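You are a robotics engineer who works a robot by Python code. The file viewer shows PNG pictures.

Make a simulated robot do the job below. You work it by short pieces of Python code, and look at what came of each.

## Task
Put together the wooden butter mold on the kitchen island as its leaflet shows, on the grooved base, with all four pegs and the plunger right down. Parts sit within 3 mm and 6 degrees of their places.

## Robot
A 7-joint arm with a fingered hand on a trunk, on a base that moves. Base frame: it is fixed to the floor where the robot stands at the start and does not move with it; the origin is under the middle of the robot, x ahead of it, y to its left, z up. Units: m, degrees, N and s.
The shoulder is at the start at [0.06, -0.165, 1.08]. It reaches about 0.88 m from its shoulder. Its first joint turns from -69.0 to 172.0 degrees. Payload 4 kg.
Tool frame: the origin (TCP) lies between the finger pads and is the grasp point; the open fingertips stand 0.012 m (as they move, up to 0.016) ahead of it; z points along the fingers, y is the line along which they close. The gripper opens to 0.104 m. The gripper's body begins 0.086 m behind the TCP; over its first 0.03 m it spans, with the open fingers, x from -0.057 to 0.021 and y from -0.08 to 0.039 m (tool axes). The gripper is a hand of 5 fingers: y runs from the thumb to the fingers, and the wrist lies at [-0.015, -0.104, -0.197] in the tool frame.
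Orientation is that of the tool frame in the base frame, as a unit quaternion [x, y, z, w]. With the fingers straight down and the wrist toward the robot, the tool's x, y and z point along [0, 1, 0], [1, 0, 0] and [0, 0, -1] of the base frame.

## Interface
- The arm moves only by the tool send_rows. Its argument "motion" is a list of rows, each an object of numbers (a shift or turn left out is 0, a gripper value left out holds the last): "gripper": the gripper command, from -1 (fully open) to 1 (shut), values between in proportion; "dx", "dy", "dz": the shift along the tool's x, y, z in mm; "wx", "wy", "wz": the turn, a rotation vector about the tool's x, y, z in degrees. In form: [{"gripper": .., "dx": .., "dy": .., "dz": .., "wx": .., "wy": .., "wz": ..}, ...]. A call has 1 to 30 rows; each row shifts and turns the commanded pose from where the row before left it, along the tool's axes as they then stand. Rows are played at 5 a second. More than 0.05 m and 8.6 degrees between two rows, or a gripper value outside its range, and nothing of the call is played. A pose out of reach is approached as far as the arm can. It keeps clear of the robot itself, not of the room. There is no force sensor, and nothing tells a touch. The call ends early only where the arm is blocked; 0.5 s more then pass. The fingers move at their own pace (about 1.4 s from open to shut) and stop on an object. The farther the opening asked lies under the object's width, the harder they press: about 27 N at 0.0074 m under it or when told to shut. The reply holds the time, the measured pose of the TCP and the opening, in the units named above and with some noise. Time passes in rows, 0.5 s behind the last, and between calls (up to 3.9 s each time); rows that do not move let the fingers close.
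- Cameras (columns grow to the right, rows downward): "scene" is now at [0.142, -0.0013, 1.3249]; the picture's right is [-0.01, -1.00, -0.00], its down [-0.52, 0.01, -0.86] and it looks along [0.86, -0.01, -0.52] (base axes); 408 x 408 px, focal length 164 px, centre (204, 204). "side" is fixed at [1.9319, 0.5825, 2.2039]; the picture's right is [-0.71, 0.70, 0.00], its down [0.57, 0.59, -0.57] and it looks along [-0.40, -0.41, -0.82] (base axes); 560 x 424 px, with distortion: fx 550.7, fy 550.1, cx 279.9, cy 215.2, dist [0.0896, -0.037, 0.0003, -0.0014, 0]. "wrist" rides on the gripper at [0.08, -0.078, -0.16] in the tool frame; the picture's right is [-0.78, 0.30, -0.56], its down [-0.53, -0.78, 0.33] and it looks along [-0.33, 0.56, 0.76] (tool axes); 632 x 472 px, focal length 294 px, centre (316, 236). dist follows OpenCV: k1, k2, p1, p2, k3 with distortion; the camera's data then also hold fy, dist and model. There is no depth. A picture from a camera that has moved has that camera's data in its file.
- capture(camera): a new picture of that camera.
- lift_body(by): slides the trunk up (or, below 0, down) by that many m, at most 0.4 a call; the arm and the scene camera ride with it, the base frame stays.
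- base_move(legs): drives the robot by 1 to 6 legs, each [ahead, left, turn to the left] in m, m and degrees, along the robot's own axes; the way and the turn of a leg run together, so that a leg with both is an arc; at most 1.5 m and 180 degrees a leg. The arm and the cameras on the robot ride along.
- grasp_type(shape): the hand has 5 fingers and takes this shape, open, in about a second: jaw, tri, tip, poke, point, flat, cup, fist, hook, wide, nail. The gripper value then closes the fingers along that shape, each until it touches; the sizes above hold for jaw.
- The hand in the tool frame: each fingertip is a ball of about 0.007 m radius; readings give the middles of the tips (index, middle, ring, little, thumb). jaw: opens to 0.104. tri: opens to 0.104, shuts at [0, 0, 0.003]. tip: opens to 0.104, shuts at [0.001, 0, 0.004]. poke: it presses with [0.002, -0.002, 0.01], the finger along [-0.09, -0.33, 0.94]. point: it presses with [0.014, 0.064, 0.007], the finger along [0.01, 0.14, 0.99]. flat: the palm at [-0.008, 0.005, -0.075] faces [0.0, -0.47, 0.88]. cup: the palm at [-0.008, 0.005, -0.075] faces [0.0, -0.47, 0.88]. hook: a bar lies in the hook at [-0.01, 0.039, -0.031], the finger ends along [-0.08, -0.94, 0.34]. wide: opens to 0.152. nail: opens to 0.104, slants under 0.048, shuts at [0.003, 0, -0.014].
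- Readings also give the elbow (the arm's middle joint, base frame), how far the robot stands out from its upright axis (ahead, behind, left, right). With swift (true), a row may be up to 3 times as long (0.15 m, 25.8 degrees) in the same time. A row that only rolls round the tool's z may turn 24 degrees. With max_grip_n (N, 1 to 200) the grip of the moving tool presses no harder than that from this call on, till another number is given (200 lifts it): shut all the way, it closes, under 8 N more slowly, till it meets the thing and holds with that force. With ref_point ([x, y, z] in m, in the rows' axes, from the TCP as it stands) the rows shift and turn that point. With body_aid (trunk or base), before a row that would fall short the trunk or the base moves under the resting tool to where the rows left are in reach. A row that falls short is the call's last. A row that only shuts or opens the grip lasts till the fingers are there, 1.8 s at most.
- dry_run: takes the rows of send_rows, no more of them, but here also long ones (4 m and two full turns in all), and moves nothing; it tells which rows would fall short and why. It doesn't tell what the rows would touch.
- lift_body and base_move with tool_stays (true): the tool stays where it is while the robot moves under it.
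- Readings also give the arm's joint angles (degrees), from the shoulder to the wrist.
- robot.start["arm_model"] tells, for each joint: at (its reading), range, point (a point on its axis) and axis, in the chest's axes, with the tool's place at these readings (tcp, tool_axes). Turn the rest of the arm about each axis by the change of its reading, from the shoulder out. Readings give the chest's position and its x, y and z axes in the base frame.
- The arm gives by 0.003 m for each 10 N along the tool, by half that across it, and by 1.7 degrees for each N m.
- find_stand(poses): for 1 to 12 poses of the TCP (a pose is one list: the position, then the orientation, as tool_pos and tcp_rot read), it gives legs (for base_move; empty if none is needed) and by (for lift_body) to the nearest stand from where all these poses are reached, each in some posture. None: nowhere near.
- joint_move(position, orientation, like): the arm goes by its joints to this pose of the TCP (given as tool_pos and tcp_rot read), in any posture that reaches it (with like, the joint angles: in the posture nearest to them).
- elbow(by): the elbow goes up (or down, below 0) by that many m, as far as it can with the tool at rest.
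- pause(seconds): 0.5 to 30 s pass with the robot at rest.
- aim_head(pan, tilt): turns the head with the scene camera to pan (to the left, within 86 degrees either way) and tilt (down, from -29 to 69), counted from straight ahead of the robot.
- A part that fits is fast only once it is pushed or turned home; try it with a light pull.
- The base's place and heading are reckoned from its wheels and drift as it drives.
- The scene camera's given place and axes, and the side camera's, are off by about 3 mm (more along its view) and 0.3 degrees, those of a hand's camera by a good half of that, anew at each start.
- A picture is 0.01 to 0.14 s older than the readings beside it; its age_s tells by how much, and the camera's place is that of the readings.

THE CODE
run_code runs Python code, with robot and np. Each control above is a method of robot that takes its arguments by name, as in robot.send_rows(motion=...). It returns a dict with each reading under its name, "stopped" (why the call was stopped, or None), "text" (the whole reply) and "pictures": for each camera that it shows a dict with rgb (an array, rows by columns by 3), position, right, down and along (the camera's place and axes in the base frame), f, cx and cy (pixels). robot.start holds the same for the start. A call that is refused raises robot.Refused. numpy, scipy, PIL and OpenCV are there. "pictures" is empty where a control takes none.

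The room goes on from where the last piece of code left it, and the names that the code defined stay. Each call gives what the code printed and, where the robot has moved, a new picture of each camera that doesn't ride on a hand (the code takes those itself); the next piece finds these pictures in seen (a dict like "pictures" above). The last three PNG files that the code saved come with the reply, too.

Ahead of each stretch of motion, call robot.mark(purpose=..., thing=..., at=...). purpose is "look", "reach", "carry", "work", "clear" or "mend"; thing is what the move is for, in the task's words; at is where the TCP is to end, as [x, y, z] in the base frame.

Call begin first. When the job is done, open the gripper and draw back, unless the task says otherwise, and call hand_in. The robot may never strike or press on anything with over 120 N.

Request:
begin()

```text
The code runs in /workdir/runs/start0.
time_s: 0.0
tool_pos: [0.2379, 0.2033, 1.1315]
tcp_rot: [0.707, 0.707, -0.001, 0.0]
gripper_width: 0.1037
shape: jaw
fingertips: [[0.0059, 0.0582, 0.0028], [-0.011, 0.0588, 0.0037], [-0.0289, 0.0589, 0.0003], [-0.0431, 0.0569, -0.019], [0.0003, -0.0592, 0.0022]]
joint angles: [135.4, -9.5, -68.4, 104.0, -76.6, 107.3, -62.9]
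elbow: [0.2877, -0.0913, 1.3217]
trunk travel left (down, up): [-0.575, 0.335]
robot x, y, heading: [0.0014, -0.004, -0.0]
stands out: [0.371, 0.24, 0.24, 0.24]
chest position: [0.0015, 0.0009, 1.0787]
chest axes: [[1.0, 0.0, -0.0015], [0.0, 1.0, 0.0001], [0.0015, -0.0001, 1.0]]
head pan, tilt: [-0.7, 31.1]
at 0 s; pictures: scene, side
```

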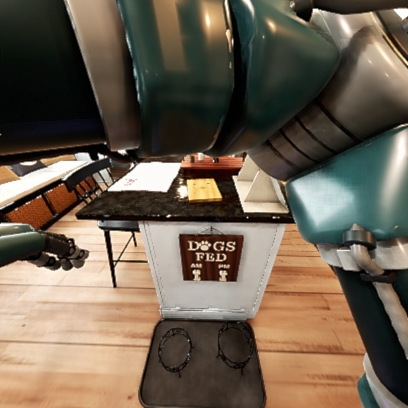

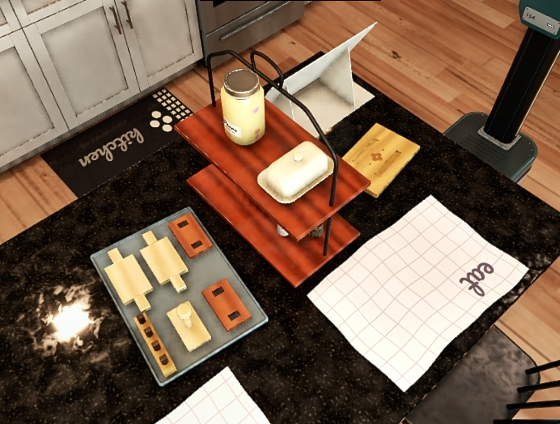

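```python
from PIL import Image
import cv2
print({k:(v if k not in('pictures','text') else None) for k,v in robot.start.items()})
for k,p in robot.start['pictures'].items():
    print(k,{a:b for a,b in p.items() if a!='rgb'})
def save(rgb,name,box=None,s=3):
    im=Image.fromarray(np.asarray(rgb).astype(np.uint8))
    if box: im=im.crop(box)
    im=im.resize((int(im.width*s),int(im.height*s)),Image.LANCZOS)
    im.save(name)
P=robot.start['pictures']
save(P['side']['rgb'],'a.png',(70,190,290,400),5)
save(P['side']['rgb'],'b.png',(240,10,460,220),5)
save(P['scene']['rgb'],'c.png',(70,130,310,250),5)
```

```text
{'stopped': None, 'text': None, 'time_s': 0.0, 'tool_pos': [0.2379, 0.2033, 1.1315], 'tcp_rot': [0.707, 0.707, -0.001, 0.0], 'gripper_width': 0.1037, 'shape': 'jaw', 'fingertips': [[0.0059, 0.0582, 0.0028], [-0.011, 0.0588, 0.0037], [-0.0289, 0.0589, 0.0003], [-0.0431, 0.0569, -0.019], [0.0003, -0.0592, 0.0022]], 'joint angles': [135.4, -9.5, -68.4, 104.0, -76.6, 107.3, -62.9], 'elbow': [0.2877, -0.0913, 1.3217], 'trunk travel left (down, up)': [-0.575, 0.335], 'robot x, y, heading': [0.0014, -0.004, -0.0], 'stands out': [0.371, 0.24, 0.24, 0.24], 'chest position': [0.0015, 0.0009, 1.0787], 'chest axes': [[1.0, 0.0, -0.0015], [0.0, 1.0, 0.0001], [0.0015, -0.0001, 1.0]], 'head pan, tilt': [-0.7, 31.1], 'pictures': None, 'arm_model': {'at': [135.39, -9.45, -68.4, 104.0, -76.56, 107.29, -62.94], 'range': [[-66.0, 170.0], [-23.0, 147.0], [-147.0, 147.0], [2.0, 144.0], [-164.0, 164.0], [-115.0, 115.0], [-172.0, 172.0]], 'point': [[0.0584, -0.0949, 0.0], [0.0584, -0.1649, 0.0], [0.1289, -0.1481, 0.0717], [0.2862, -0.0907, 0.2421], [0.244, 0.004, 0.2539], [0.1295, 0.189, 0.2484], [0.1627, 0.189, 0.2045]], 'axis': [[0.0, -1.0, 0.0001], [0.7129, -0.0001, -0.7012], [0.6917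, 0.1643, 0.7032], [-0.6205, -0.3631, 0.6951], [-0.5259, 0.8502, -0.0253], [-0.71, -0.4552, -0.5373], [0.6034, 0.0, -0.7974]], 'slides': [False, False, False, False, False, False, False], 'tcp': [0.2343, 0.204, 0.0513], 'tool_axes': [[-0.0002, 1.0, -0.0001], [1.0, 0.0002, 0.002], [0.002, -0.0001, -1.0]]}}
scene {'position': array([ 1.4200e-01, -1.3000e-03,  1.3249e+00]), 'right': array([-1.290e-02, -9.999e-01, -1.000e-04]), 'down': array([-0.5173,  0.0068, -0.8558]), 'along': array([ 0.8557, -0.011 , -0.5173]), 'f': 163.5, 'cx': 204.0, 'cy': 204.0, 'age_s': 0.043}
wrist {'position': array([0.1592, 0.2837, 1.2912]), 'right': array([ 0.2985, -0.7756,  0.5562]), 'down': array([-0.7765, -0.5362, -0.3311]), 'along': array([ 0.5551, -0.333 , -0.7622]), 'f': 293.7, 'cx': 316.0, 'cy': 236.0, 'age_s': 0.027}
side {'position': array([1.9319, 0.5825, 2.2039]), 'right': array([-0.7142,  0.6999,  0.    ]), 'down': array([ 0.5734,  0.5851, -0.5735]), 'along': array([-0.4014, -0.4096, -0.8192]), 'f': 550.7, 'cx': 279.9, 'cy': 215.2, 'fy': 550.1, 'dist': array([ 0.0896, -0.037 ,  0.0003, -0.0014,  0.    ]), 'model': 'radial', 'age_s': 0.095}
at 0 s; pictures: a.png, b.png, c.png
```

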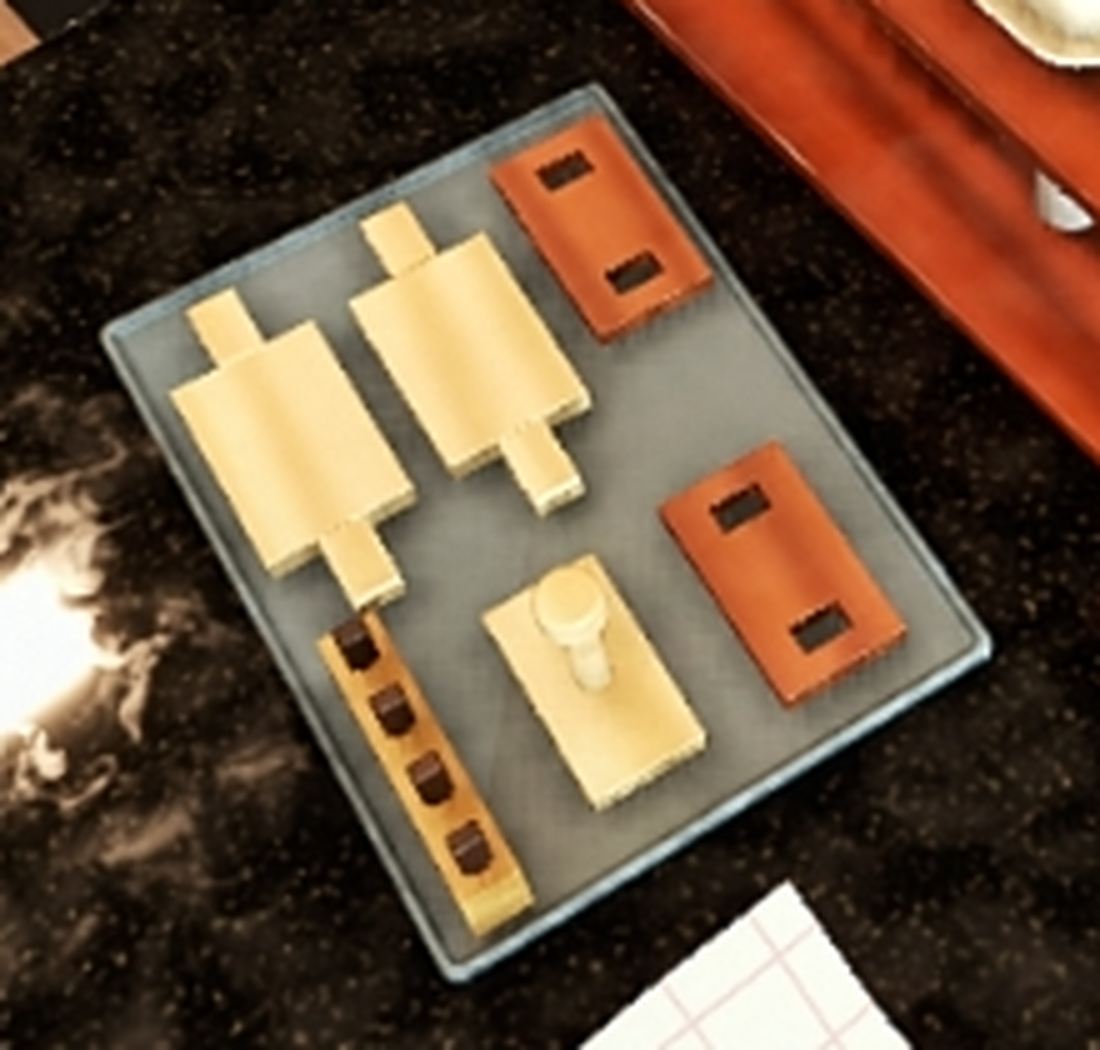

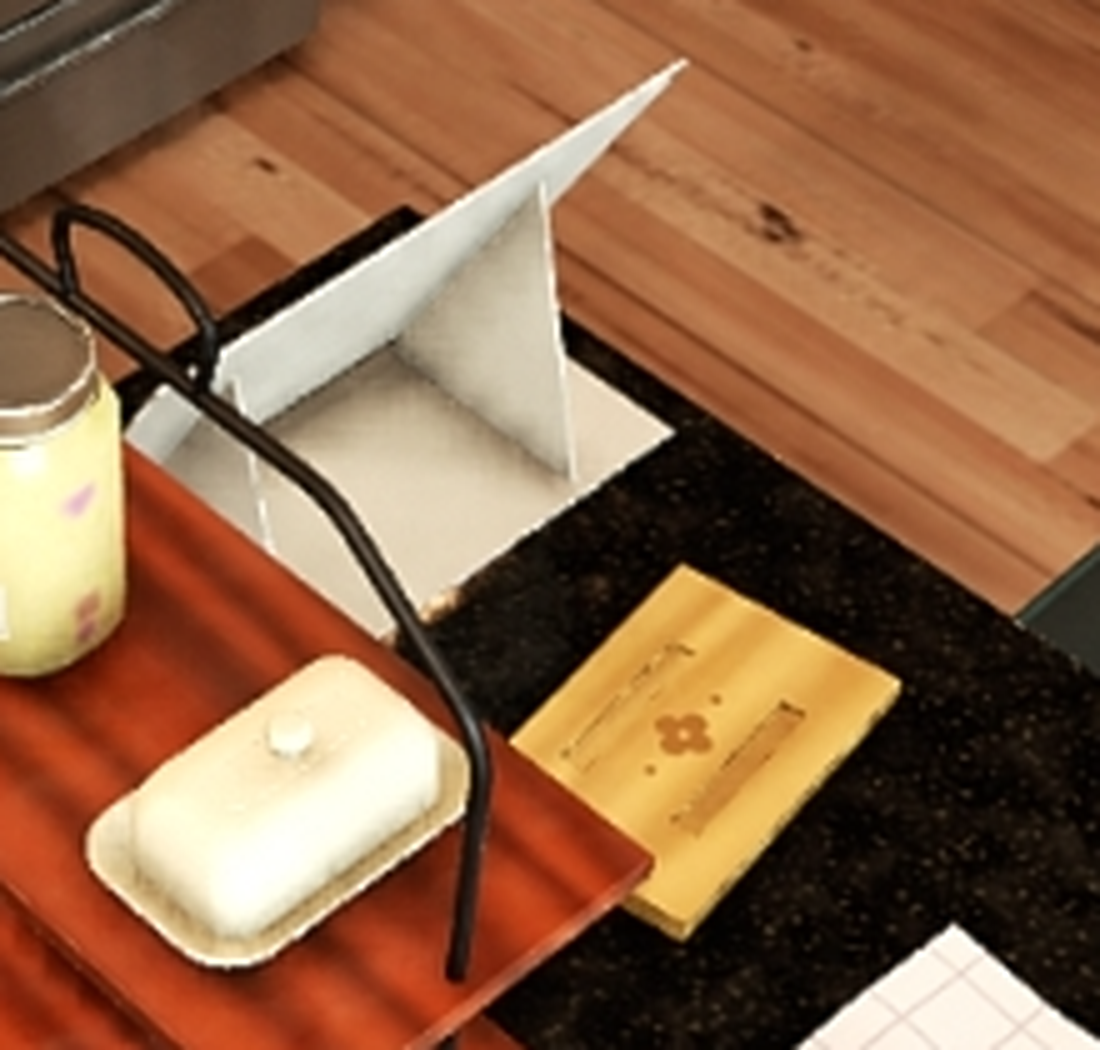

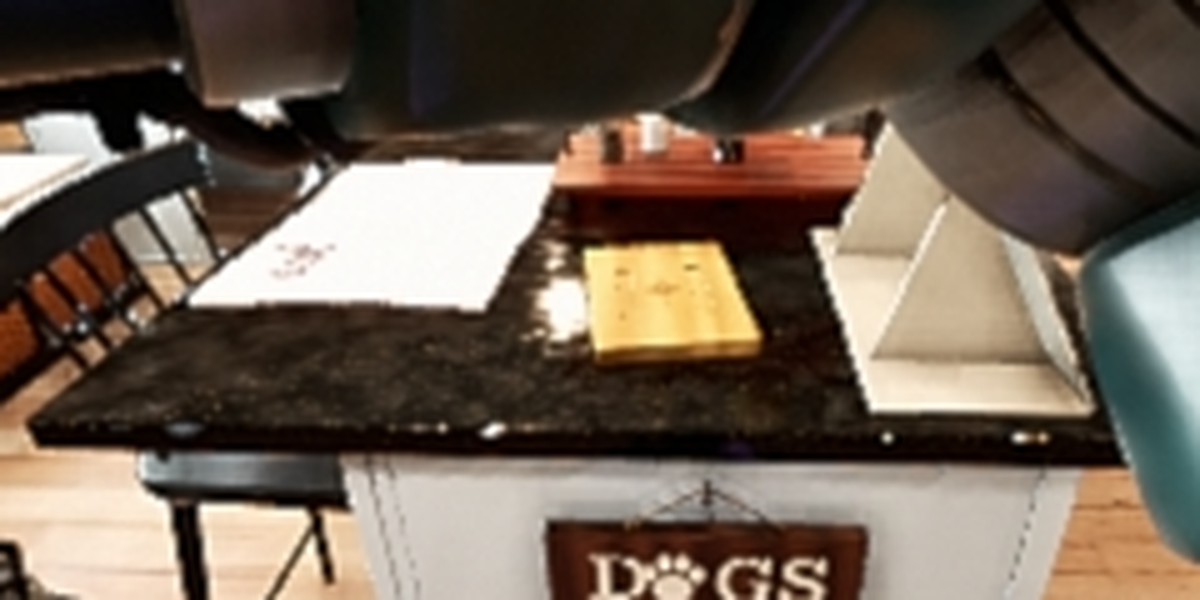

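```python
def ray(p,u,v):
    if 'dist' in p:
        K=np.array([[p['f'],0,p['cx']],[0,p.get('fy',p['f']),p['cy']],[0,0,1]])
        x,y=cv2.undistortPoints(np.array([[[u,v]]],float),K,np.array(p['dist'],float))[0,0]
    else:
        x=(u-p['cx'])/p['f']; y=(v-p['cy'])/p['f']
    d=np.array(p['right'])*x+np.array(p['down'])*y+np.array(p['along'])
    return np.array(p['position']),d/np.linalg.norm(d)
def onz(p,u,v,z):
    o,d=ray(p,u,v); return o+d*(z-o[2])/d[2]
def proj(p,X):
    X=np.atleast_2d(X)-np.array(p['position'])
    x=X@np.array(p['right']);y=X@np.array(p['down']);z=X@np.array(p['along'])
    x=x/z;y=y/z
    if 'dist' in p:
        k1,k2,p1,p2,k3=p['dist']; r2=x*x+y*y; f=1+k1*r2+k2*r2**2+k3*r2**3
        x,y=x*f+2*p1*x*y+p2*(r2+2*x*x), y*f+p1*(r2+2*y*y)+2*p2*x*y
    return np.stack([p['f']*x+p['cx'],p.get('fy',p['f'])*y+p['cy']],-1)
def tri(obs):
    A=np.zeros((3,3));b=np.zeros(3)
    for p,u,v in obs:
        o,d=ray(p,u,v); M=np.eye(3)-np.outer(d,d); A+=M;b+=M@o
    X=np.linalg.solve(A,b)
    return X,[np.round(proj(p,X)[0]-[u,v],1) for p,u,v in obs]
S=P['side'];C=P['scene']
np.set_printoptions(precision=4,suppress=True,linewidth=150)
print(tri([(S,240+685/5,10+565/5),(C,70+760/5,130+340/5)]))
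print(tri([(S,240+900/5,10+682/5),(C,70+595/5,130+350/5)]))
print(tri([(S,240+676/5,10+432/5),(C,70+870/5,130+411/5)]))
print(tri([(S,431,196),(C,70+486/5,130+310/5)]))
print(tri([(S,529,270),(C,70+187/5,130+303/5)]))
save(P['wrist']['rgb'],'a.png',None,2)
save(P['scene']['rgb'],'b.png',None,3)
save(P['side']['rgb'],'c.png',None,2.5)
```

```text
(array([ 0.8395, -0.0952,  0.9353]), [array([-0.8, -0.8]), array([-0.6,  0.3])])
(array([0.8237, 0.0632, 0.9353]), [array([-0.4, -0.3]), array([-0.3,  0.1])])
(array([ 0.7376, -0.1839,  0.9205]), [array([-0.3, -0.4]), array([-0.3,  0.1])])
(array([0.9418, 0.1938, 0.9185]), [array([-1.5, -0.7]), array([-0.8,  0.2])])
(array([0.9601, 0.5227, 0.9211]), [array([-0.3, -0. ]), array([-0.1, -0. ])])
at 0 s; pictures: a.png, b.png, c.png
```

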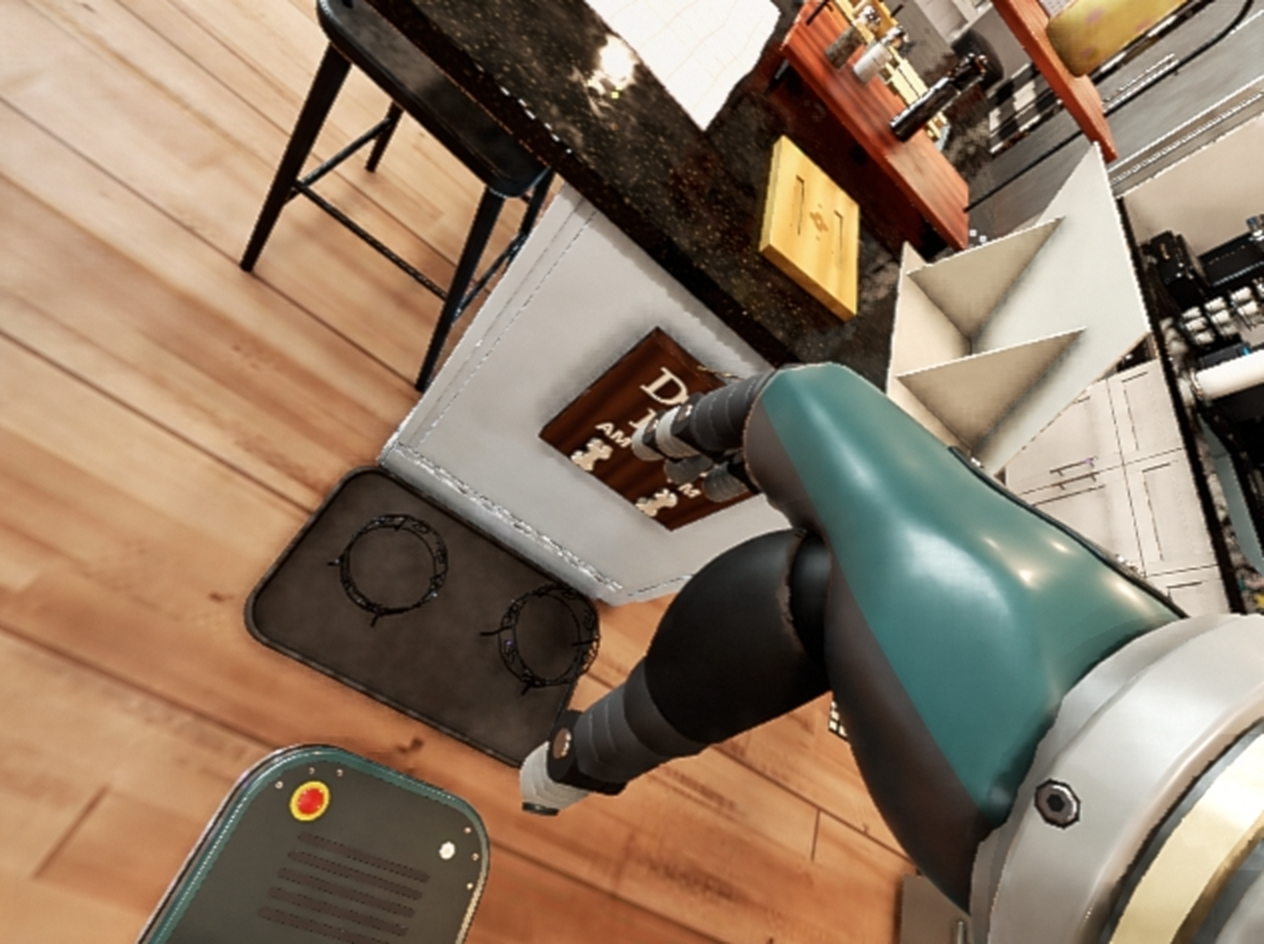

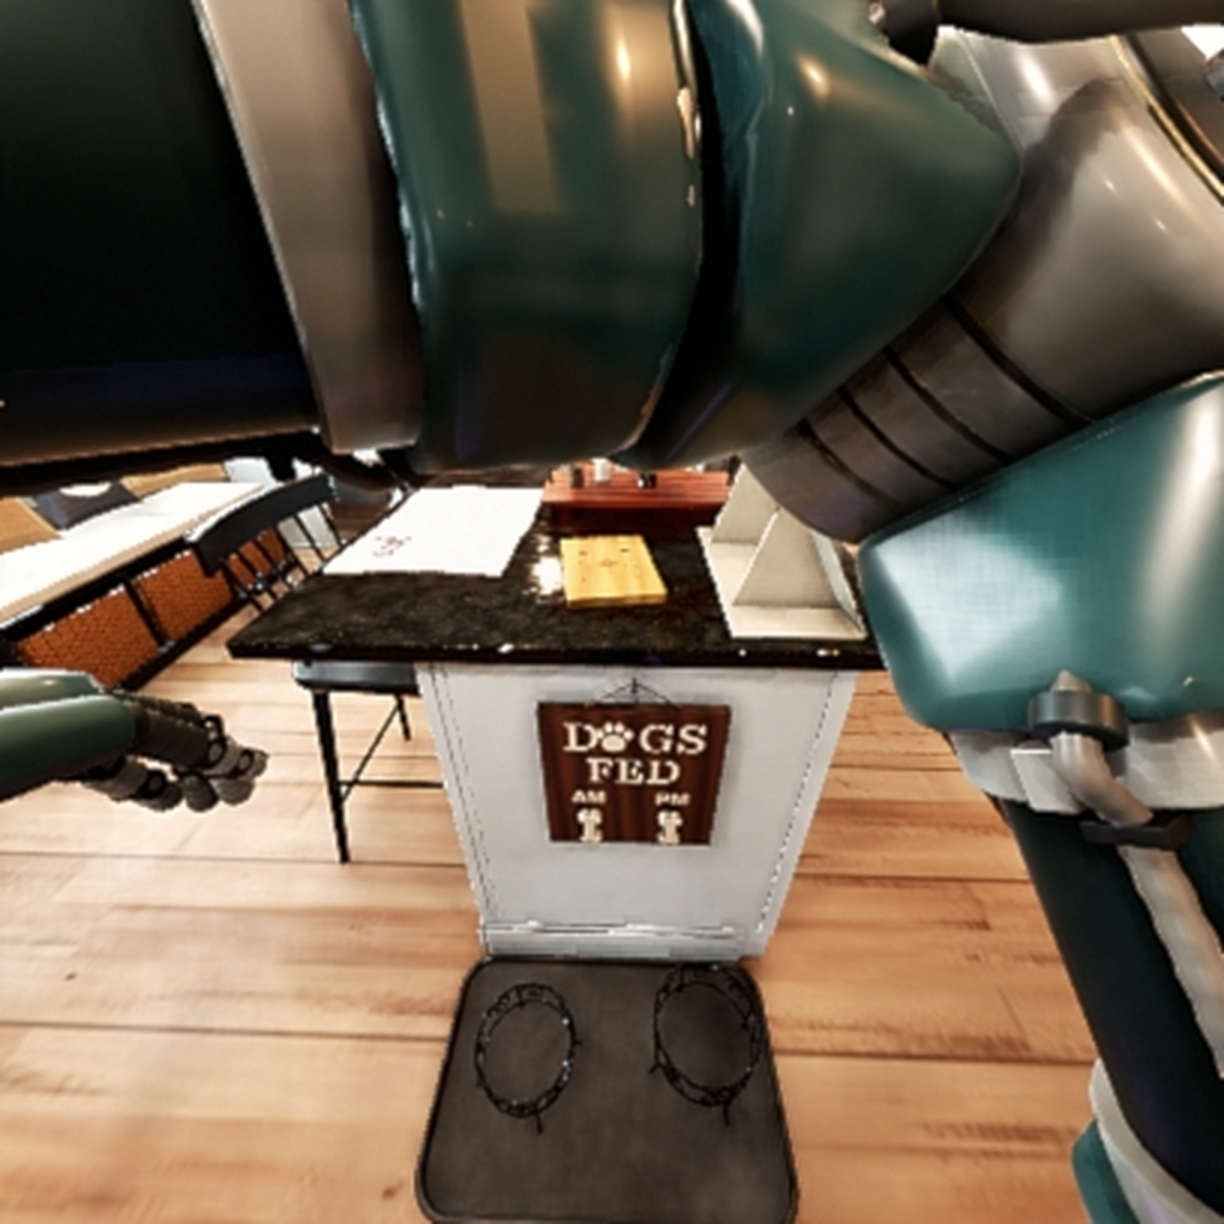

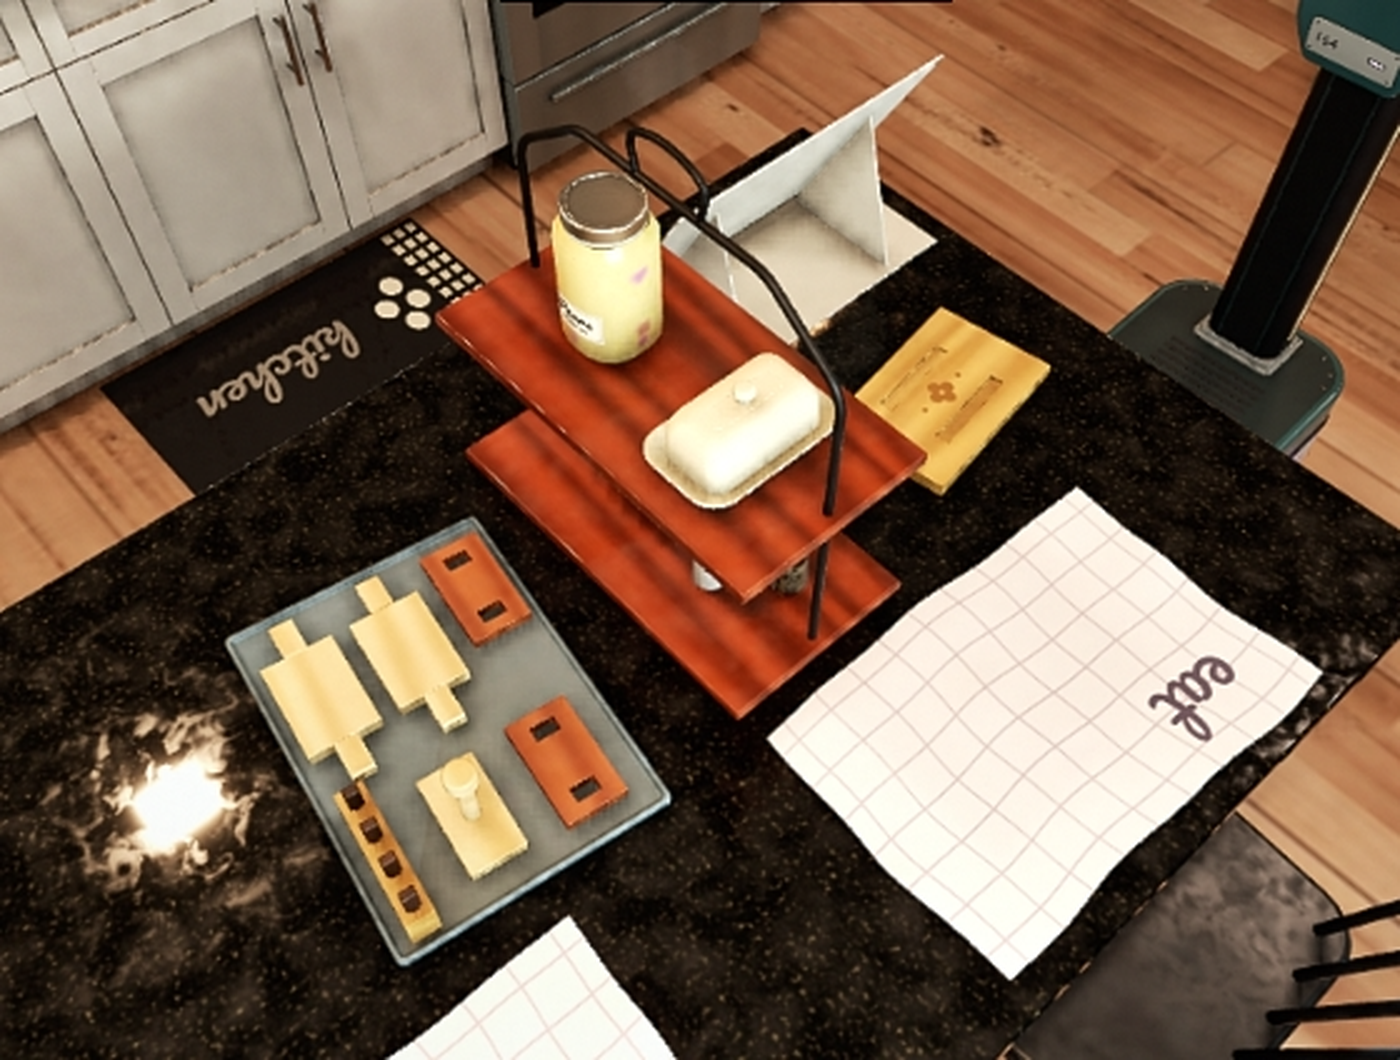

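```python
def ortho(p,z,x0,x1,y0,y1,res,name=None,grid=0.1):
    # image: up = +x, left = +y
    xs=np.arange(x1,x0,-res); ys=np.arange(y1,y0,-res)
    X,Y=np.meshgrid(xs,ys,indexing='ij')
    pts=np.stack([X,Y,np.full_like(X,z)],-1).reshape(-1,3)
    uv=proj(p,pts).reshape(X.shape+(2,)).astype(np.float32)
    dep=((pts-np.array(p['position']))@np.array(p['along'])).reshape(X.shape)
    uv[dep<0.02]=-10
    im=cv2.remap(np.asarray(p['rgb']).astype(np.uint8),uv[...,0]-0.5*HALF,uv[...,1]-0.5*HALF,cv2.INTER_CUBIC).copy()
    if grid:
        for x in np.arange(np.ceil(x0/grid)*grid,x1,grid):
            r=int(round((x1-x)/res)); cv2.line(im,(0,r),(12,r),(0,255,0),1); cv2.putText(im,'%.2f'%x,(14,r+4),0,0.4,(0,255,0),1)
            for y in np.arange(np.ceil(y0/grid)*grid,y1,grid):
                c=int(round((y1-y)/res)); cv2.drawMarker(im,(c,r),(0,255,255),cv2.MARKER_CROSS,5,1)
        for y in np.arange(np.ceil(y0/grid)*grid,y1,grid):
            c=int(round((y1-y)/res)); cv2.putText(im,'%.2f'%y,(c-15,12),0,0.4,(0,255,0),1)
    if name: Image.fromarray(im).save(name)
    return im
HALF=1
ortho(S,0.92,0.5,2.0,-0.7,0.7,0.0013,'a.png')
ortho(S,0.0,-0.5,2.0,-1.8,0.8,0.0025,'b.png',0.2)
ortho(C,0.0,-0.0,2.0,-1.8,1.8,0.003,'c.png',0.2);
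```

```text
at 0 s; pictures: a.png, b.png, c.png
```

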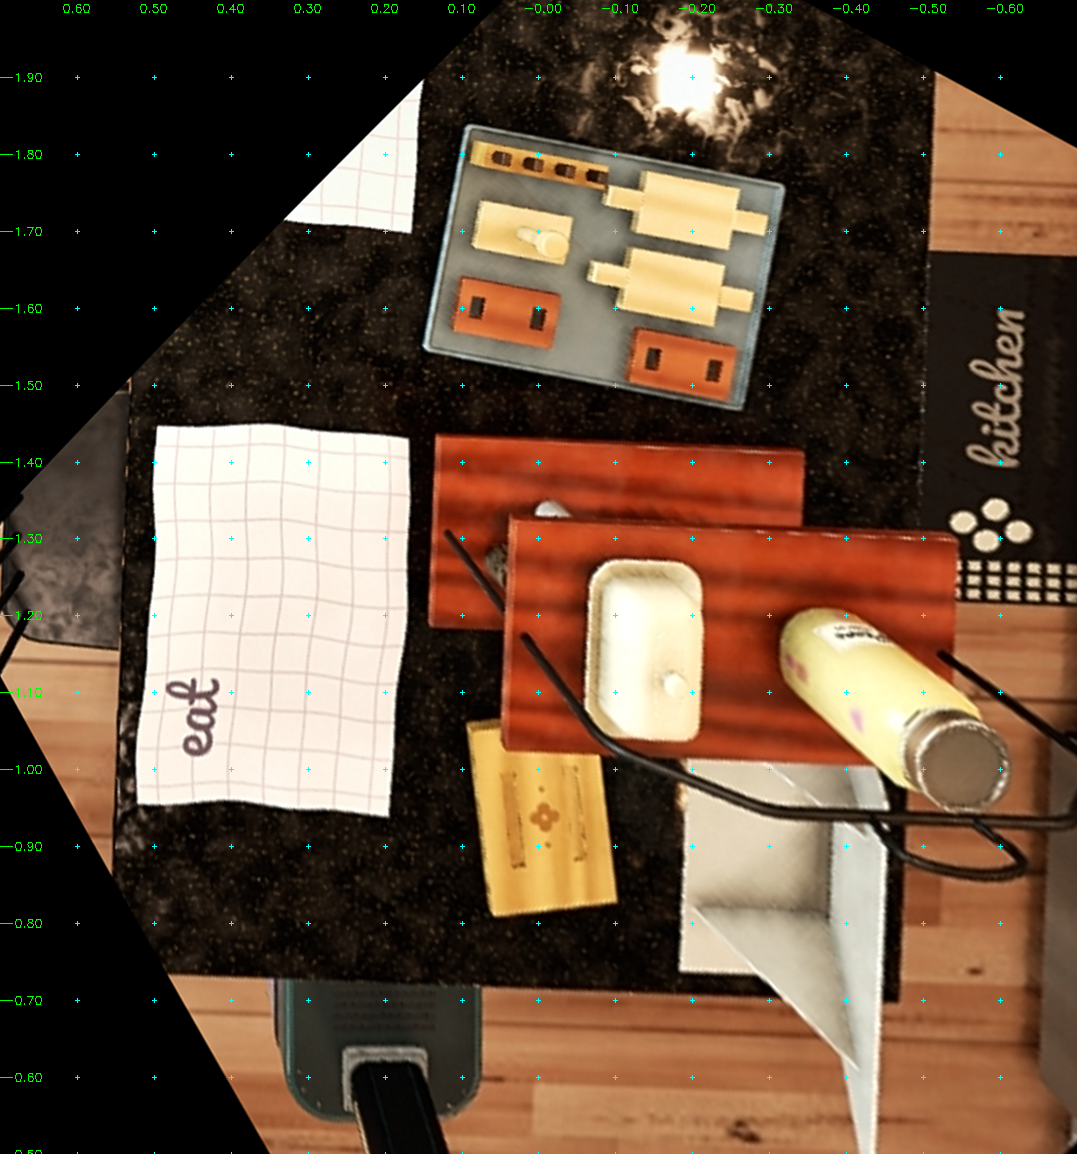

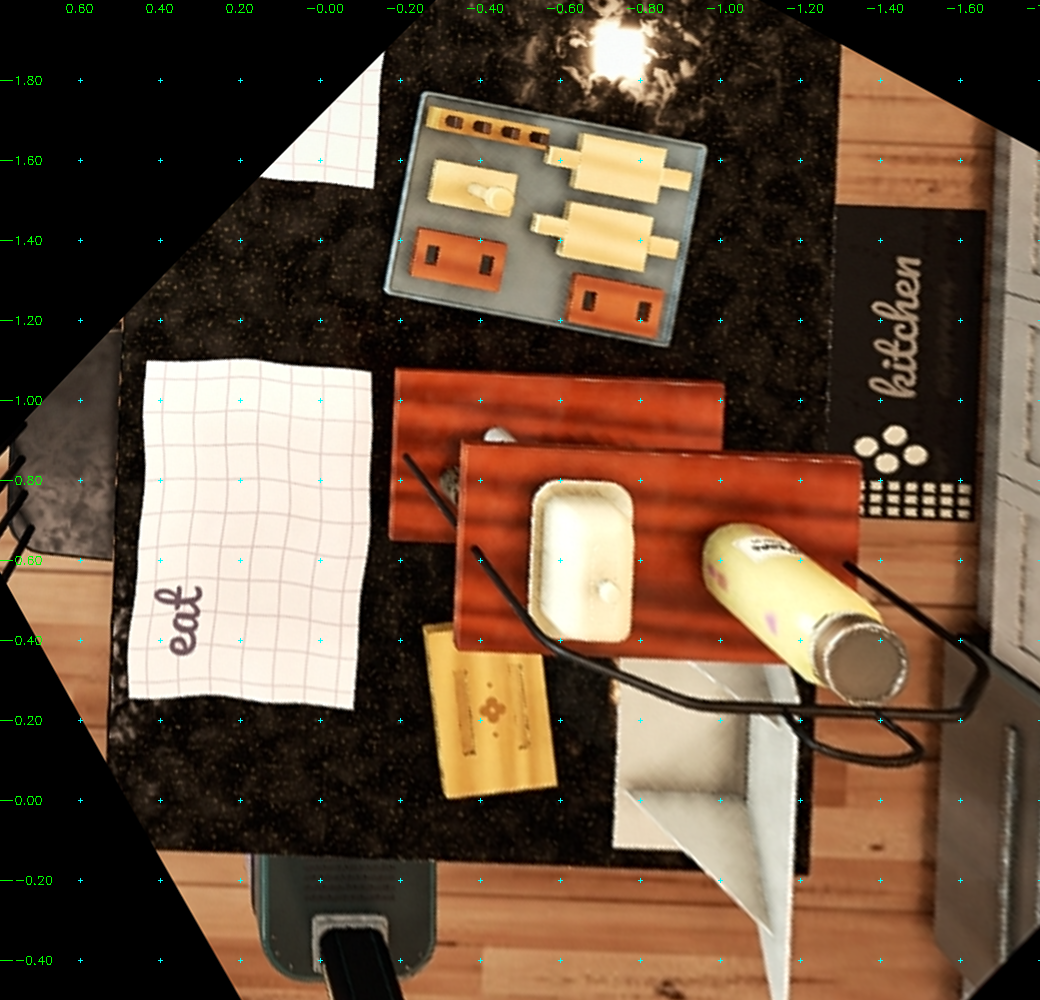

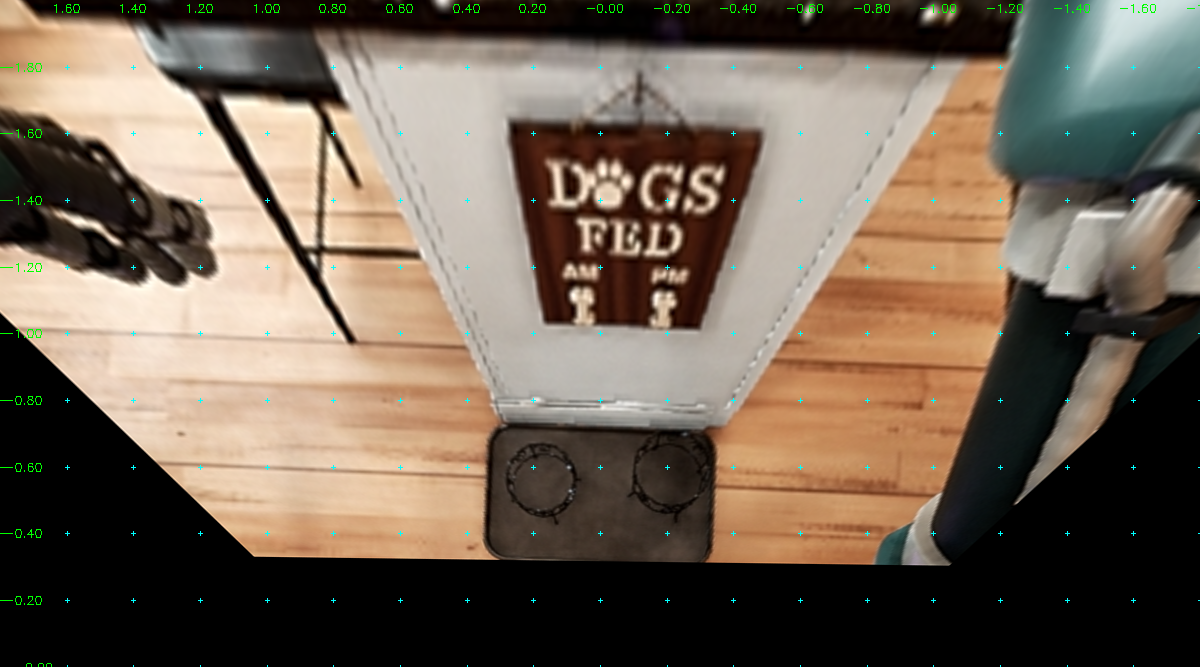

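```python
def cap(cam,n=1):
    ps=[robot.capture(camera=cam)['pictures'][cam] for i in range(n)]
    p=dict(ps[-1]); p['rgb']=np.mean([q['rgb'].astype(float) for q in ps],0)
    for k in ('position','right','down','along'): p[k]=np.mean([q[k] for q in ps],0)
    return p
r=robot.capture(camera='side'); print(r['text'])
S0=cap('side',6)
ortho(S0,0.94,1.47,1.87,-0.33,0.19,0.0004,'a.png',0.05)
ortho(S0,0.938,0.78,1.1,-0.15,0.15,0.0004,'b.png',0.05)
print(robot.capture(camera='side')['time_s'])
```

```text
taken
Traceback (most recent call last):
  File "code4", line 11, in <module>
    print(robot.capture(camera='side')['time_s'])
          ~~~~~~~~~~~~~~~~~~~~~~~~~~~~^^^^^^^^^^
KeyError: 'time_s'
at 0 s; pictures: a.png, b.png
```

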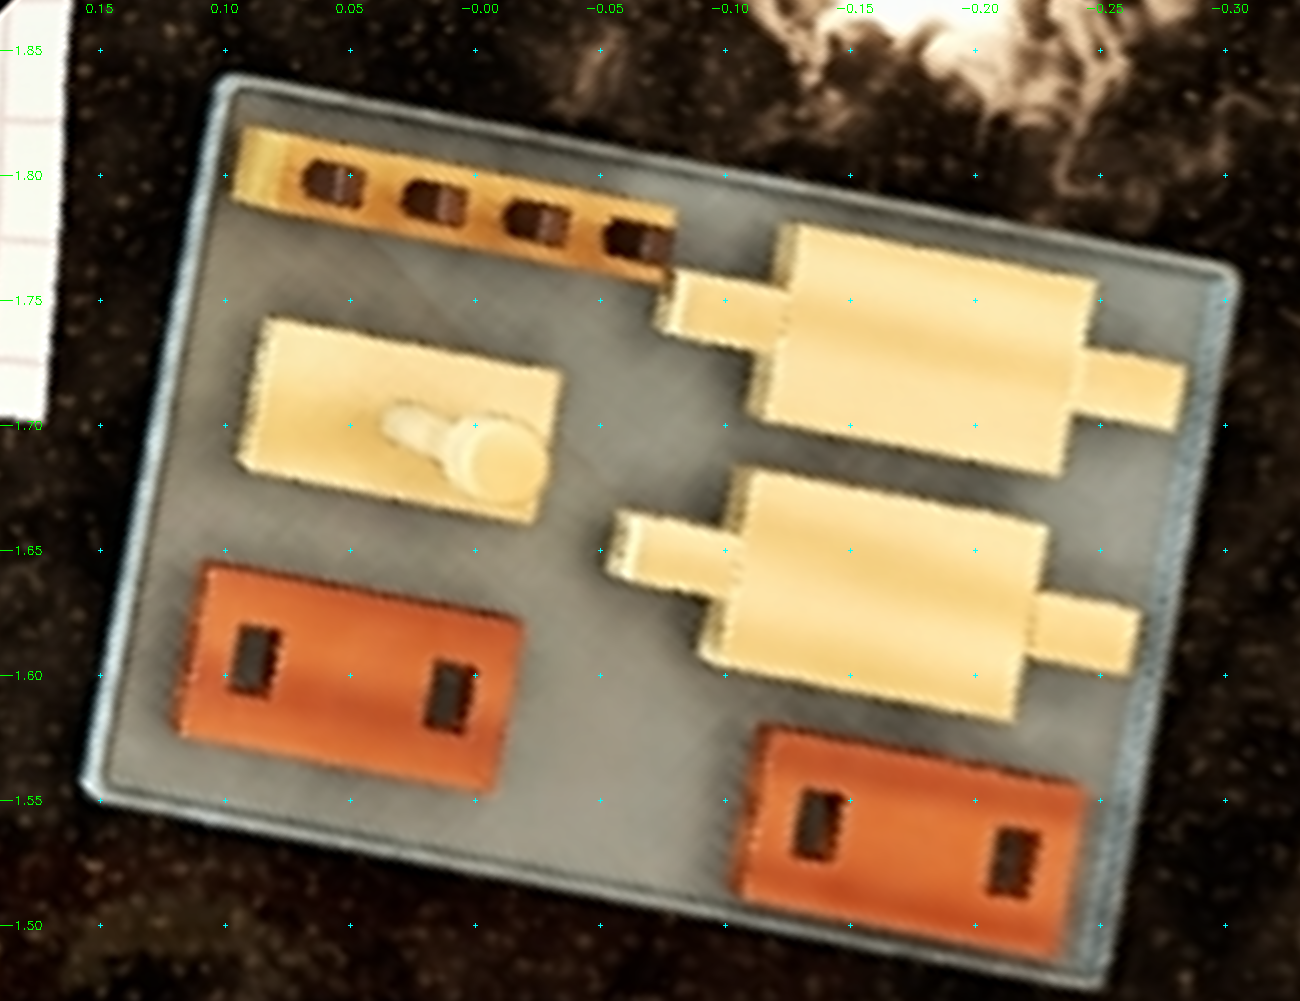

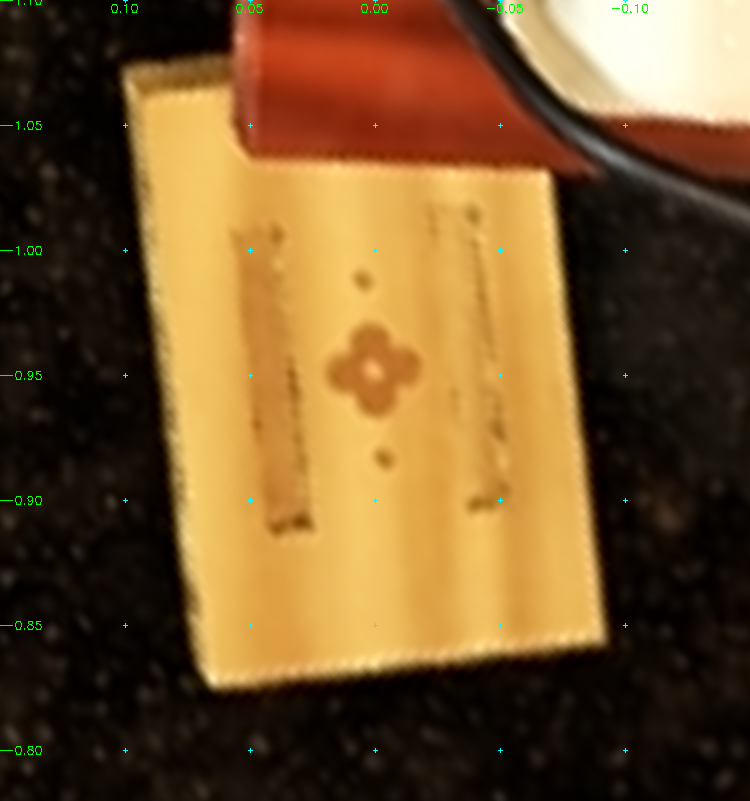

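```python
from scipy.spatial.transform import Rotation as Rot
from scipy.optimize import least_squares
AM=robot.start['arm_model']
Q0=np.array(AM['at']);RNG=np.array(AM['range']);PT=np.array(AM['point']);AX=np.array(AM['axis']);AX/=np.linalg.norm(AX,axis=1)[:,None]
TCP0=np.array(AM['tcp']);R0=Rot.from_matrix(np.array(AM['tool_axes']).T).as_matrix()
def rodr(a,t):
    K=np.array([[0,-a[2],a[1]],[a[2],0,-a[0]],[-a[1],a[0],0]]);return np.eye(3)+np.sin(t)*K+(1-np.cos(t))*K@K
def fk(q,full=False):
    R=np.eye(3);t=np.zeros(3);pts=[];axs=[]
    for i in range(7):
        pts.append(R@PT[i]+t);axs.append(R@AX[i])
        Ri=rodr(AX[i],np.radians(q[i]-Q0[i]))
        t=R@(PT[i]-Ri@PT[i])+t;R=R@Ri
    p=R@TCP0+t
    return (p,R@R0,np.array(pts),np.array(axs)) if full else (p,R@R0)
def ik(p,R,q0,w=0.02,margin=3,it=80):
    q=np.array(q0,float);lo=RNG[:,0]+margin;hi=RNG[:,1]-margin;q=np.clip(q,lo,hi)
    for k in range(it):
        pp,RR,pts,axs=fk(q,True)
        e=np.r_[p-pp,0.25*Rot.from_matrix(R@RR.T).as_rotvec()]
        if np.linalg.norm(e)<1e-4:break
        J=np.vstack([np.cross(axs,pp-pts).T,0.25*axs.T])
        free=np.ones(7,bool)
        for _ in range(3):
            Jf=J*free
            dq=np.degrees(Jf.T@np.linalg.solve(Jf@Jf.T+1e-4*np.eye(6),e))
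            bad=((q>=hi-1e-6)&(dq>0))|((q<=lo+1e-6)&(dq<0))
            if not bad.any():break
            free&=~bad
        m=np.abs(dq).max()
        if m>15:dq*=15/m
        q=np.clip(q+dq,lo,hi)
    return q,np.linalg.norm(e)
def Rz(a): return rodr([0,0,1],np.radians(a))
def Rx(a): return rodr([1,0,0],np.radians(a))
def Ry(a): return rodr([0,1,0],np.radians(a))
RD=np.array([[0,1,0],[1,0,0],[0,0,-1.]]).T
print(fk(np.zeros(7),True))
Wp=P['wrist'];Rt=Rot.from_quat(robot.start['tcp_rot']).as_matrix()
CAMP=Rt.T@(Wp['position']-robot.start['tool_pos']);CAMR=Rt.T@np.array([Wp['right'],Wp['down'],Wp['along']]).T
print(CAMP,CAMR)
W=P['wrist']
# leaflet corners, stand, shelf
print('leaf top near',tri([(S,240+686/5,10+62/5),(W,1147/2,335/2)]))
print('leaf top far',tri([(S,240+222/5,10+352/5),(W,1096/2,143/2)]))
print('shelf up',tri([(S,926/2.5,460/2.5)]*1+[(W,1000/2,-20/2)]))
print('shelf low',tri([(S,900/2.5,585/2.5),(W,782/2,48/2)]))
print('shelf low',tri([(S,900/2.5,585/2.5),(C,542/3,498/3)]))
```

```text
(array([ 0.0242, -0.15  , -0.8805]), array([[ 0.0001,  0.7994, -0.6007],
       [ 1.    , -0.0001, -0.0001],
       [-0.0002, -0.6007, -0.7994]]), array([[ 0.0584, -0.0949,  0.    ],
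       [ 0.0584, -0.1649,  0.    ],
       [ 0.0586, -0.1649, -0.1019],
       [ 0.0789, -0.1649, -0.34  ],
       [ 0.059 , -0.1649, -0.4424],
       [ 0.0592, -0.165 , -0.66  ],
       [ 0.0593, -0.165 , -0.7151]]), array([[ 0.    , -1.    ,  0.0001],
       [-1.    , -0.    , -0.0015],
       [ 0.0015, -0.0001, -1.    ],
       [-0.    , -1.    ,  0.0001],
       [ 0.0014, -0.0001, -1.    ],
       [ 0.    , -1.    ,  0.0002],
       [ 0.0013, -0.0002, -1.    ]]))
[ 0.0802 -0.0789 -0.1597] [[-0.7764 -0.5357 -0.3319]
 [ 0.2977 -0.776   0.5562]
 [-0.5555  0.333   0.7619]]
leaf top near (array([ 0.7335, -0.2274,  1.1778]), [array([0., 0.]), array([ 0.1, -0. ])])
leaf top far (array([ 1.1193, -0.2268,  1.1881]), [array([0.6, 2.4]), array([2.9, 0. ])])
shelf up (array([1.1668, 0.0769, 1.1612]), [array([-12.9, -23.8]), array([-26.9,  -7.8])])
shelf low (array([1.2096, 0.1554, 0.9557]), [array([0.3, 0.4]), array([0.4, 0.2])])
shelf low (array([1.2192, 0.1505, 0.9717]), [array([-2.7, -1.9]), array([-1.2,  0.3])])
at 0 s; pictures: none, as the robot has not moved
```

```python
def allik(p,R,n=40,seed=0):
    rng=np.random.default_rng(seed);out=[]
    for i in range(n):
        q,e=ik(p,R,rng.uniform(RNG[:,0],RNG[:,1]))
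        if e<5e-4: out.append(q)
    return out
Rv=Ry(-10)@RD
for sol in sorted(allik(np.array([0.48,-0.12,-0.08]),Rv,60),key=lambda q:q[0]):
    print(np.round(sol),fk(sol,True)[2][3])
print(robot.find_stand(poses=[[1.65,-0.17,0.95]+list(Rot.from_matrix(Rz(90)@RD).as_quat())]))
print(robot.find_stand(poses=[[0.95,0.0,1.0]+list(Rot.from_matrix(RD).as_quat())]))
print(robot.find_stand(poses=[[0.95,0.0,1.0]+list(Rot.from_matrix(Rz(90)@RD).as_quat())]))
```

```text
[-63. 123.  81. 133.  64. -79.  79.] [ 0.2402 -0.4387  0.0893]
[-63. 123.  80. 133.  64. -79.  79.] [ 0.2401 -0.4387  0.0897]
[ -28.  137.   40.  133. -111.   54.  -89.] [ 0.191  -0.3891  0.2194]
[-21. 144.  31. 133.  70. -45.  96.] [ 0.1753 -0.3569  0.2559]
[ -21.  144.   31.  133. -110.   45.  -84.] [ 0.1752 -0.3566  0.2562]
[ -21.  144.   31.  133. -110.   45.  -84.] [ 0.1752 -0.3566  0.2562]
[ -21.  144.   31.  133. -110.   45.  -84.] [ 0.1752 -0.3566  0.2562]
[-21. 144.  31. 133.  70. -45.  96.] [ 0.1751 -0.3566  0.2562]
[-21. 144.  31. 133.  70. -45.  96.] [ 0.1751 -0.3566  0.2562]
[  63.   41.  -37.  133. -133.  112. -123.] [ 0.2999 -0.3809 -0.1051]
[  63.   41.  -37.  133.   47. -112.   57.] [ 0.2999 -0.3809 -0.1051]
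[  63.   42.  -37.  133.   47. -112.   57.] [ 0.2997 -0.3814 -0.1045]
[  63.   42.  -37.  133.   47. -111.   57.] [ 0.2995 -0.3821 -0.1035]
[  64.   42.  -38.  133.   47. -111.   58.] [ 0.2989 -0.3839 -0.1012]
[  64.   43.  -39.  133. -132.  110. -121.] [ 0.2976 -0.3873 -0.0966]
[  77.   51.  -55.  133.   55. -100.   67.] [ 0.281  -0.42   -0.0372]
[  81.   53.  -59.  133. -124.   98. -111.] [ 0.2765 -0.4256 -0.0221]
[ 84.  54. -62. 133.  57. -96.  70.] [ 0.2736 -0.4286 -0.0126]
[ 85.  54. -64. 133.  57. -95.  70.] [ 0.2722 -0.4299 -0.0081]
[ 136.   53. -121.  133.   67.  -68.   85.] [ 0.2179 -0.4252  0.1511]
[ 137.   52. -122.  133.   67.  -67.   85.] [ 0.2165 -0.4238  0.1549]
[ 137.   52. -122.  133. -113.   67.  -95.] [ 0.2163 -0.4236  0.1555]
[ 143.   50. -129.  133.   68.  -62.   87.] [ 0.2077 -0.4141  0.1779]
[ 149.   46. -136.  133. -111.   58.  -91.] [ 0.1983 -0.401   0.2017]
[ 150.   45. -137.  133.   69.  -56.   90.] [ 0.196  -0.3974  0.2074]
[ 155.   41. -144.  133.   70.  -50.   93.] [ 0.185  -0.3779  0.2337]
[ 155.   41. -144.  133. -110.   50.  -87.] [ 0.185  -0.3779  0.2337]
{'stopped': None, 'text': 'legs: [[1.2, -0.675, 0.0], [0.0, 0.0, 60.0]]\nby: 0.0', 'legs': [[1.2, -0.675, 0.0], [0.0, 0.0, 60.0]], 'by': 0.0, 'pictures': {}}
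{'stopped': None, 'text': 'legs: [[0.525, 0.6, 0.0]]\nby: 0.0', 'legs': [[0.525, 0.6, 0.0]], 'by': 0.0, 'pictures': {}}
{'stopped': None, 'text': 'legs: [[0.525, -0.6, 0.0], [0.0, 0.0, 90.0]]\nby: 0.0', 'legs': [[0.525, -0.6, 0.0], [0.0, 0.0, 90.0]], 'by': 0.0, 'pictures': {}}
at 0 s; pictures: scene, side
```

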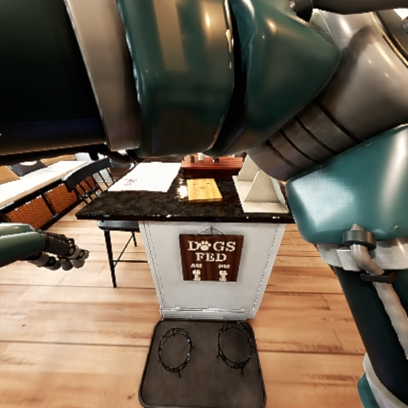

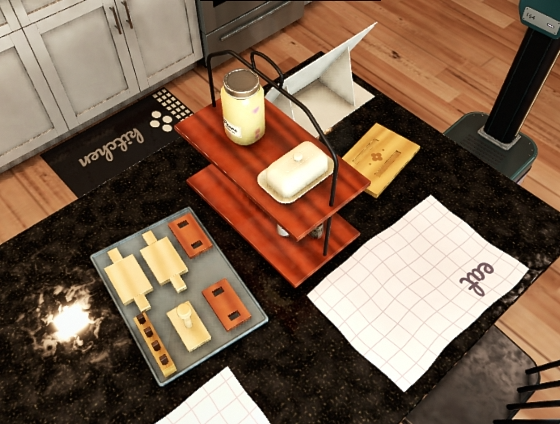

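```python
ST={}
def upd(r,pr=True):
    ST.update({k:v for k,v in r.items() if k not in('pictures','text')})
    if pr: print('t',r.get('time_s'),'stop',r.get('stopped'),'pos',r.get('tool_pos'),'rot',r.get('tcp_rot'),'w',r.get('gripper_width'),'q',r.get('joint angles'),'base',r.get('robot x, y, heading'),'chest',r.get('chest position'))
    return r
def quat(R): return [float(x) for x in Rot.from_matrix(R).as_quat()]
def fl(v): return [float(x) for x in v]
robot.mark(purpose='look',thing='leaflet',at=[1.0,-0.52,1.16])
upd(robot.lift_body(by=0.25))
q,e=ik(np.array([0.48,-0.12,-0.17]),Rv,[80,54,-62,130,-123,90,-110]);print(q,e)
upd(robot.joint_move(position=[0.48,-0.12,1.16],orientation=quat(Rv),like=fl(q)))
r=upd(robot.base_move(legs=[[0,-0.3,0],[0,-0.6,45]]))
print(r['text'])
```

```text
t 3.6 stop None pos [0.2379, 0.2032, 1.3804] rot [0.707, 0.707, -0.001, 0.0] w 0.1037 q [135.4, -9.4, -68.3, 103.8, -76.5, 107.3, -63.1] base [0.0014, -0.004, -0.0] chest [0.0022, 0.0005, 1.3284]
[  72.488    56.3202  -69.2882  135.7667 -137.9704   88.5765 -106.5889] 4.991277461677358e-07
t 7.2 stop None pos [0.4804, -0.1204, 1.1598] rot [0.703, 0.706, 0.062, 0.061] w 0.1034 q [72.9, 56.0, -69.3, 136.5, -137.8, 89.4, -106.2] base [0.0014, -0.004, -0.0] chest [0.002, -0.0033, 1.3294]
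t 13.9 stop None pos [0.6448, -0.5851, 1.1608] rot [0.377, 0.922, 0.08, 0.033] w 0.1034 q [73.0, 55.8, -69.3, 136.5, -137.8, 89.6, -106.2] base [0.2183, -0.8425, 45.3] chest [0.2261, -0.8407, 1.329]
time_s: 13.9
tool_pos: [0.6448, -0.5851, 1.1608]
tcp_rot: [0.377, 0.922, 0.08, 0.033]
gripper_width: 0.1034
shape: jaw
fingertips: [[0.0059, 0.0582, 0.0028], [-0.011, 0.0588, 0.0037], [-0.0289, 0.0589, 0.0003], [-0.0431, 0.0569, -0.019], [0.0003, -0.0592, 0.0022]]
joint angles: [73.0, 55.8, -69.3, 136.5, -137.8, 89.6, -106.2]
elbow: [0.7176, -0.9611, 1.2715]
trunk travel left (down, up): [-0.824, 0.086]
robot x, y, heading: [0.2183, -0.8425, 45.3]
stands out: [0.552, 0.24, 0.24, 0.509]
chest position: [0.2261, -0.8407, 1.329]
chest axes: [[0.7029, 0.7113, -0.0021], [-0.7113, 0.7029, 0.0022], [0.0031, -0.0001, 1.0]]
head pan, tilt: [-0.7, 31.1]
at 14 s; pictures: scene, side
```

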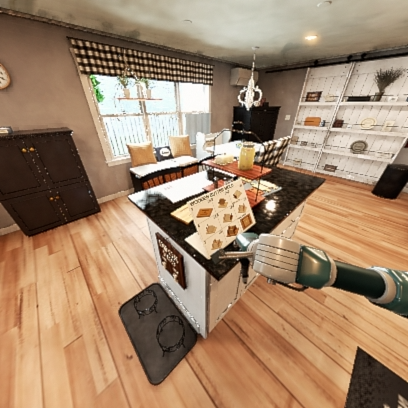

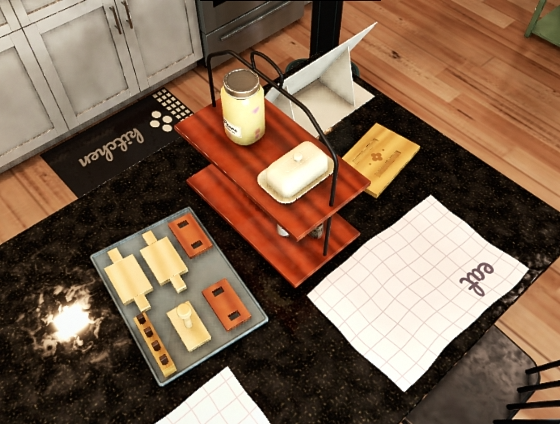

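```python
def leg_to(x,y,h,frm=None):
    x0,y0,h0=frm if frm is not None else ST['robot x, y, heading']
    d=Rz(-h0)[:2,:2]@np.array([x-x0,y-y0]);th=np.radians((h-h0+180)%360-180)
    if abs(th)>1e-4:
        V=np.array([[np.sin(th),-(1-np.cos(th))],[1-np.cos(th),np.sin(th)]])/th
        d=np.linalg.solve(V,d)
    return [float(d[0]),float(d[1]),float(np.degrees(th))]
W1=cap('wrist',2);C1=cap('scene',2)
upd(robot.base_move(legs=[leg_to(0.86,-0.97,90)]))
W2=cap('wrist',4);C2=cap('scene',3)
save(W2['rgb'],'a.png',None,2.2);save(W1['rgb'],'b.png',None,2)
```

```text
t 18.7 stop None pos [0.9715, -0.4872, 1.1605] rot [-0.007, 0.996, 0.088, 0.0] w 0.1034 q [73.0, 55.8, -69.3, 136.5, -137.8, 89.6, -106.2] base [0.8594, -0.9673, 90.7] chest [0.8597, -0.9651, 1.3294]
at 19 s; pictures: scene, side, a.png, b.png
```

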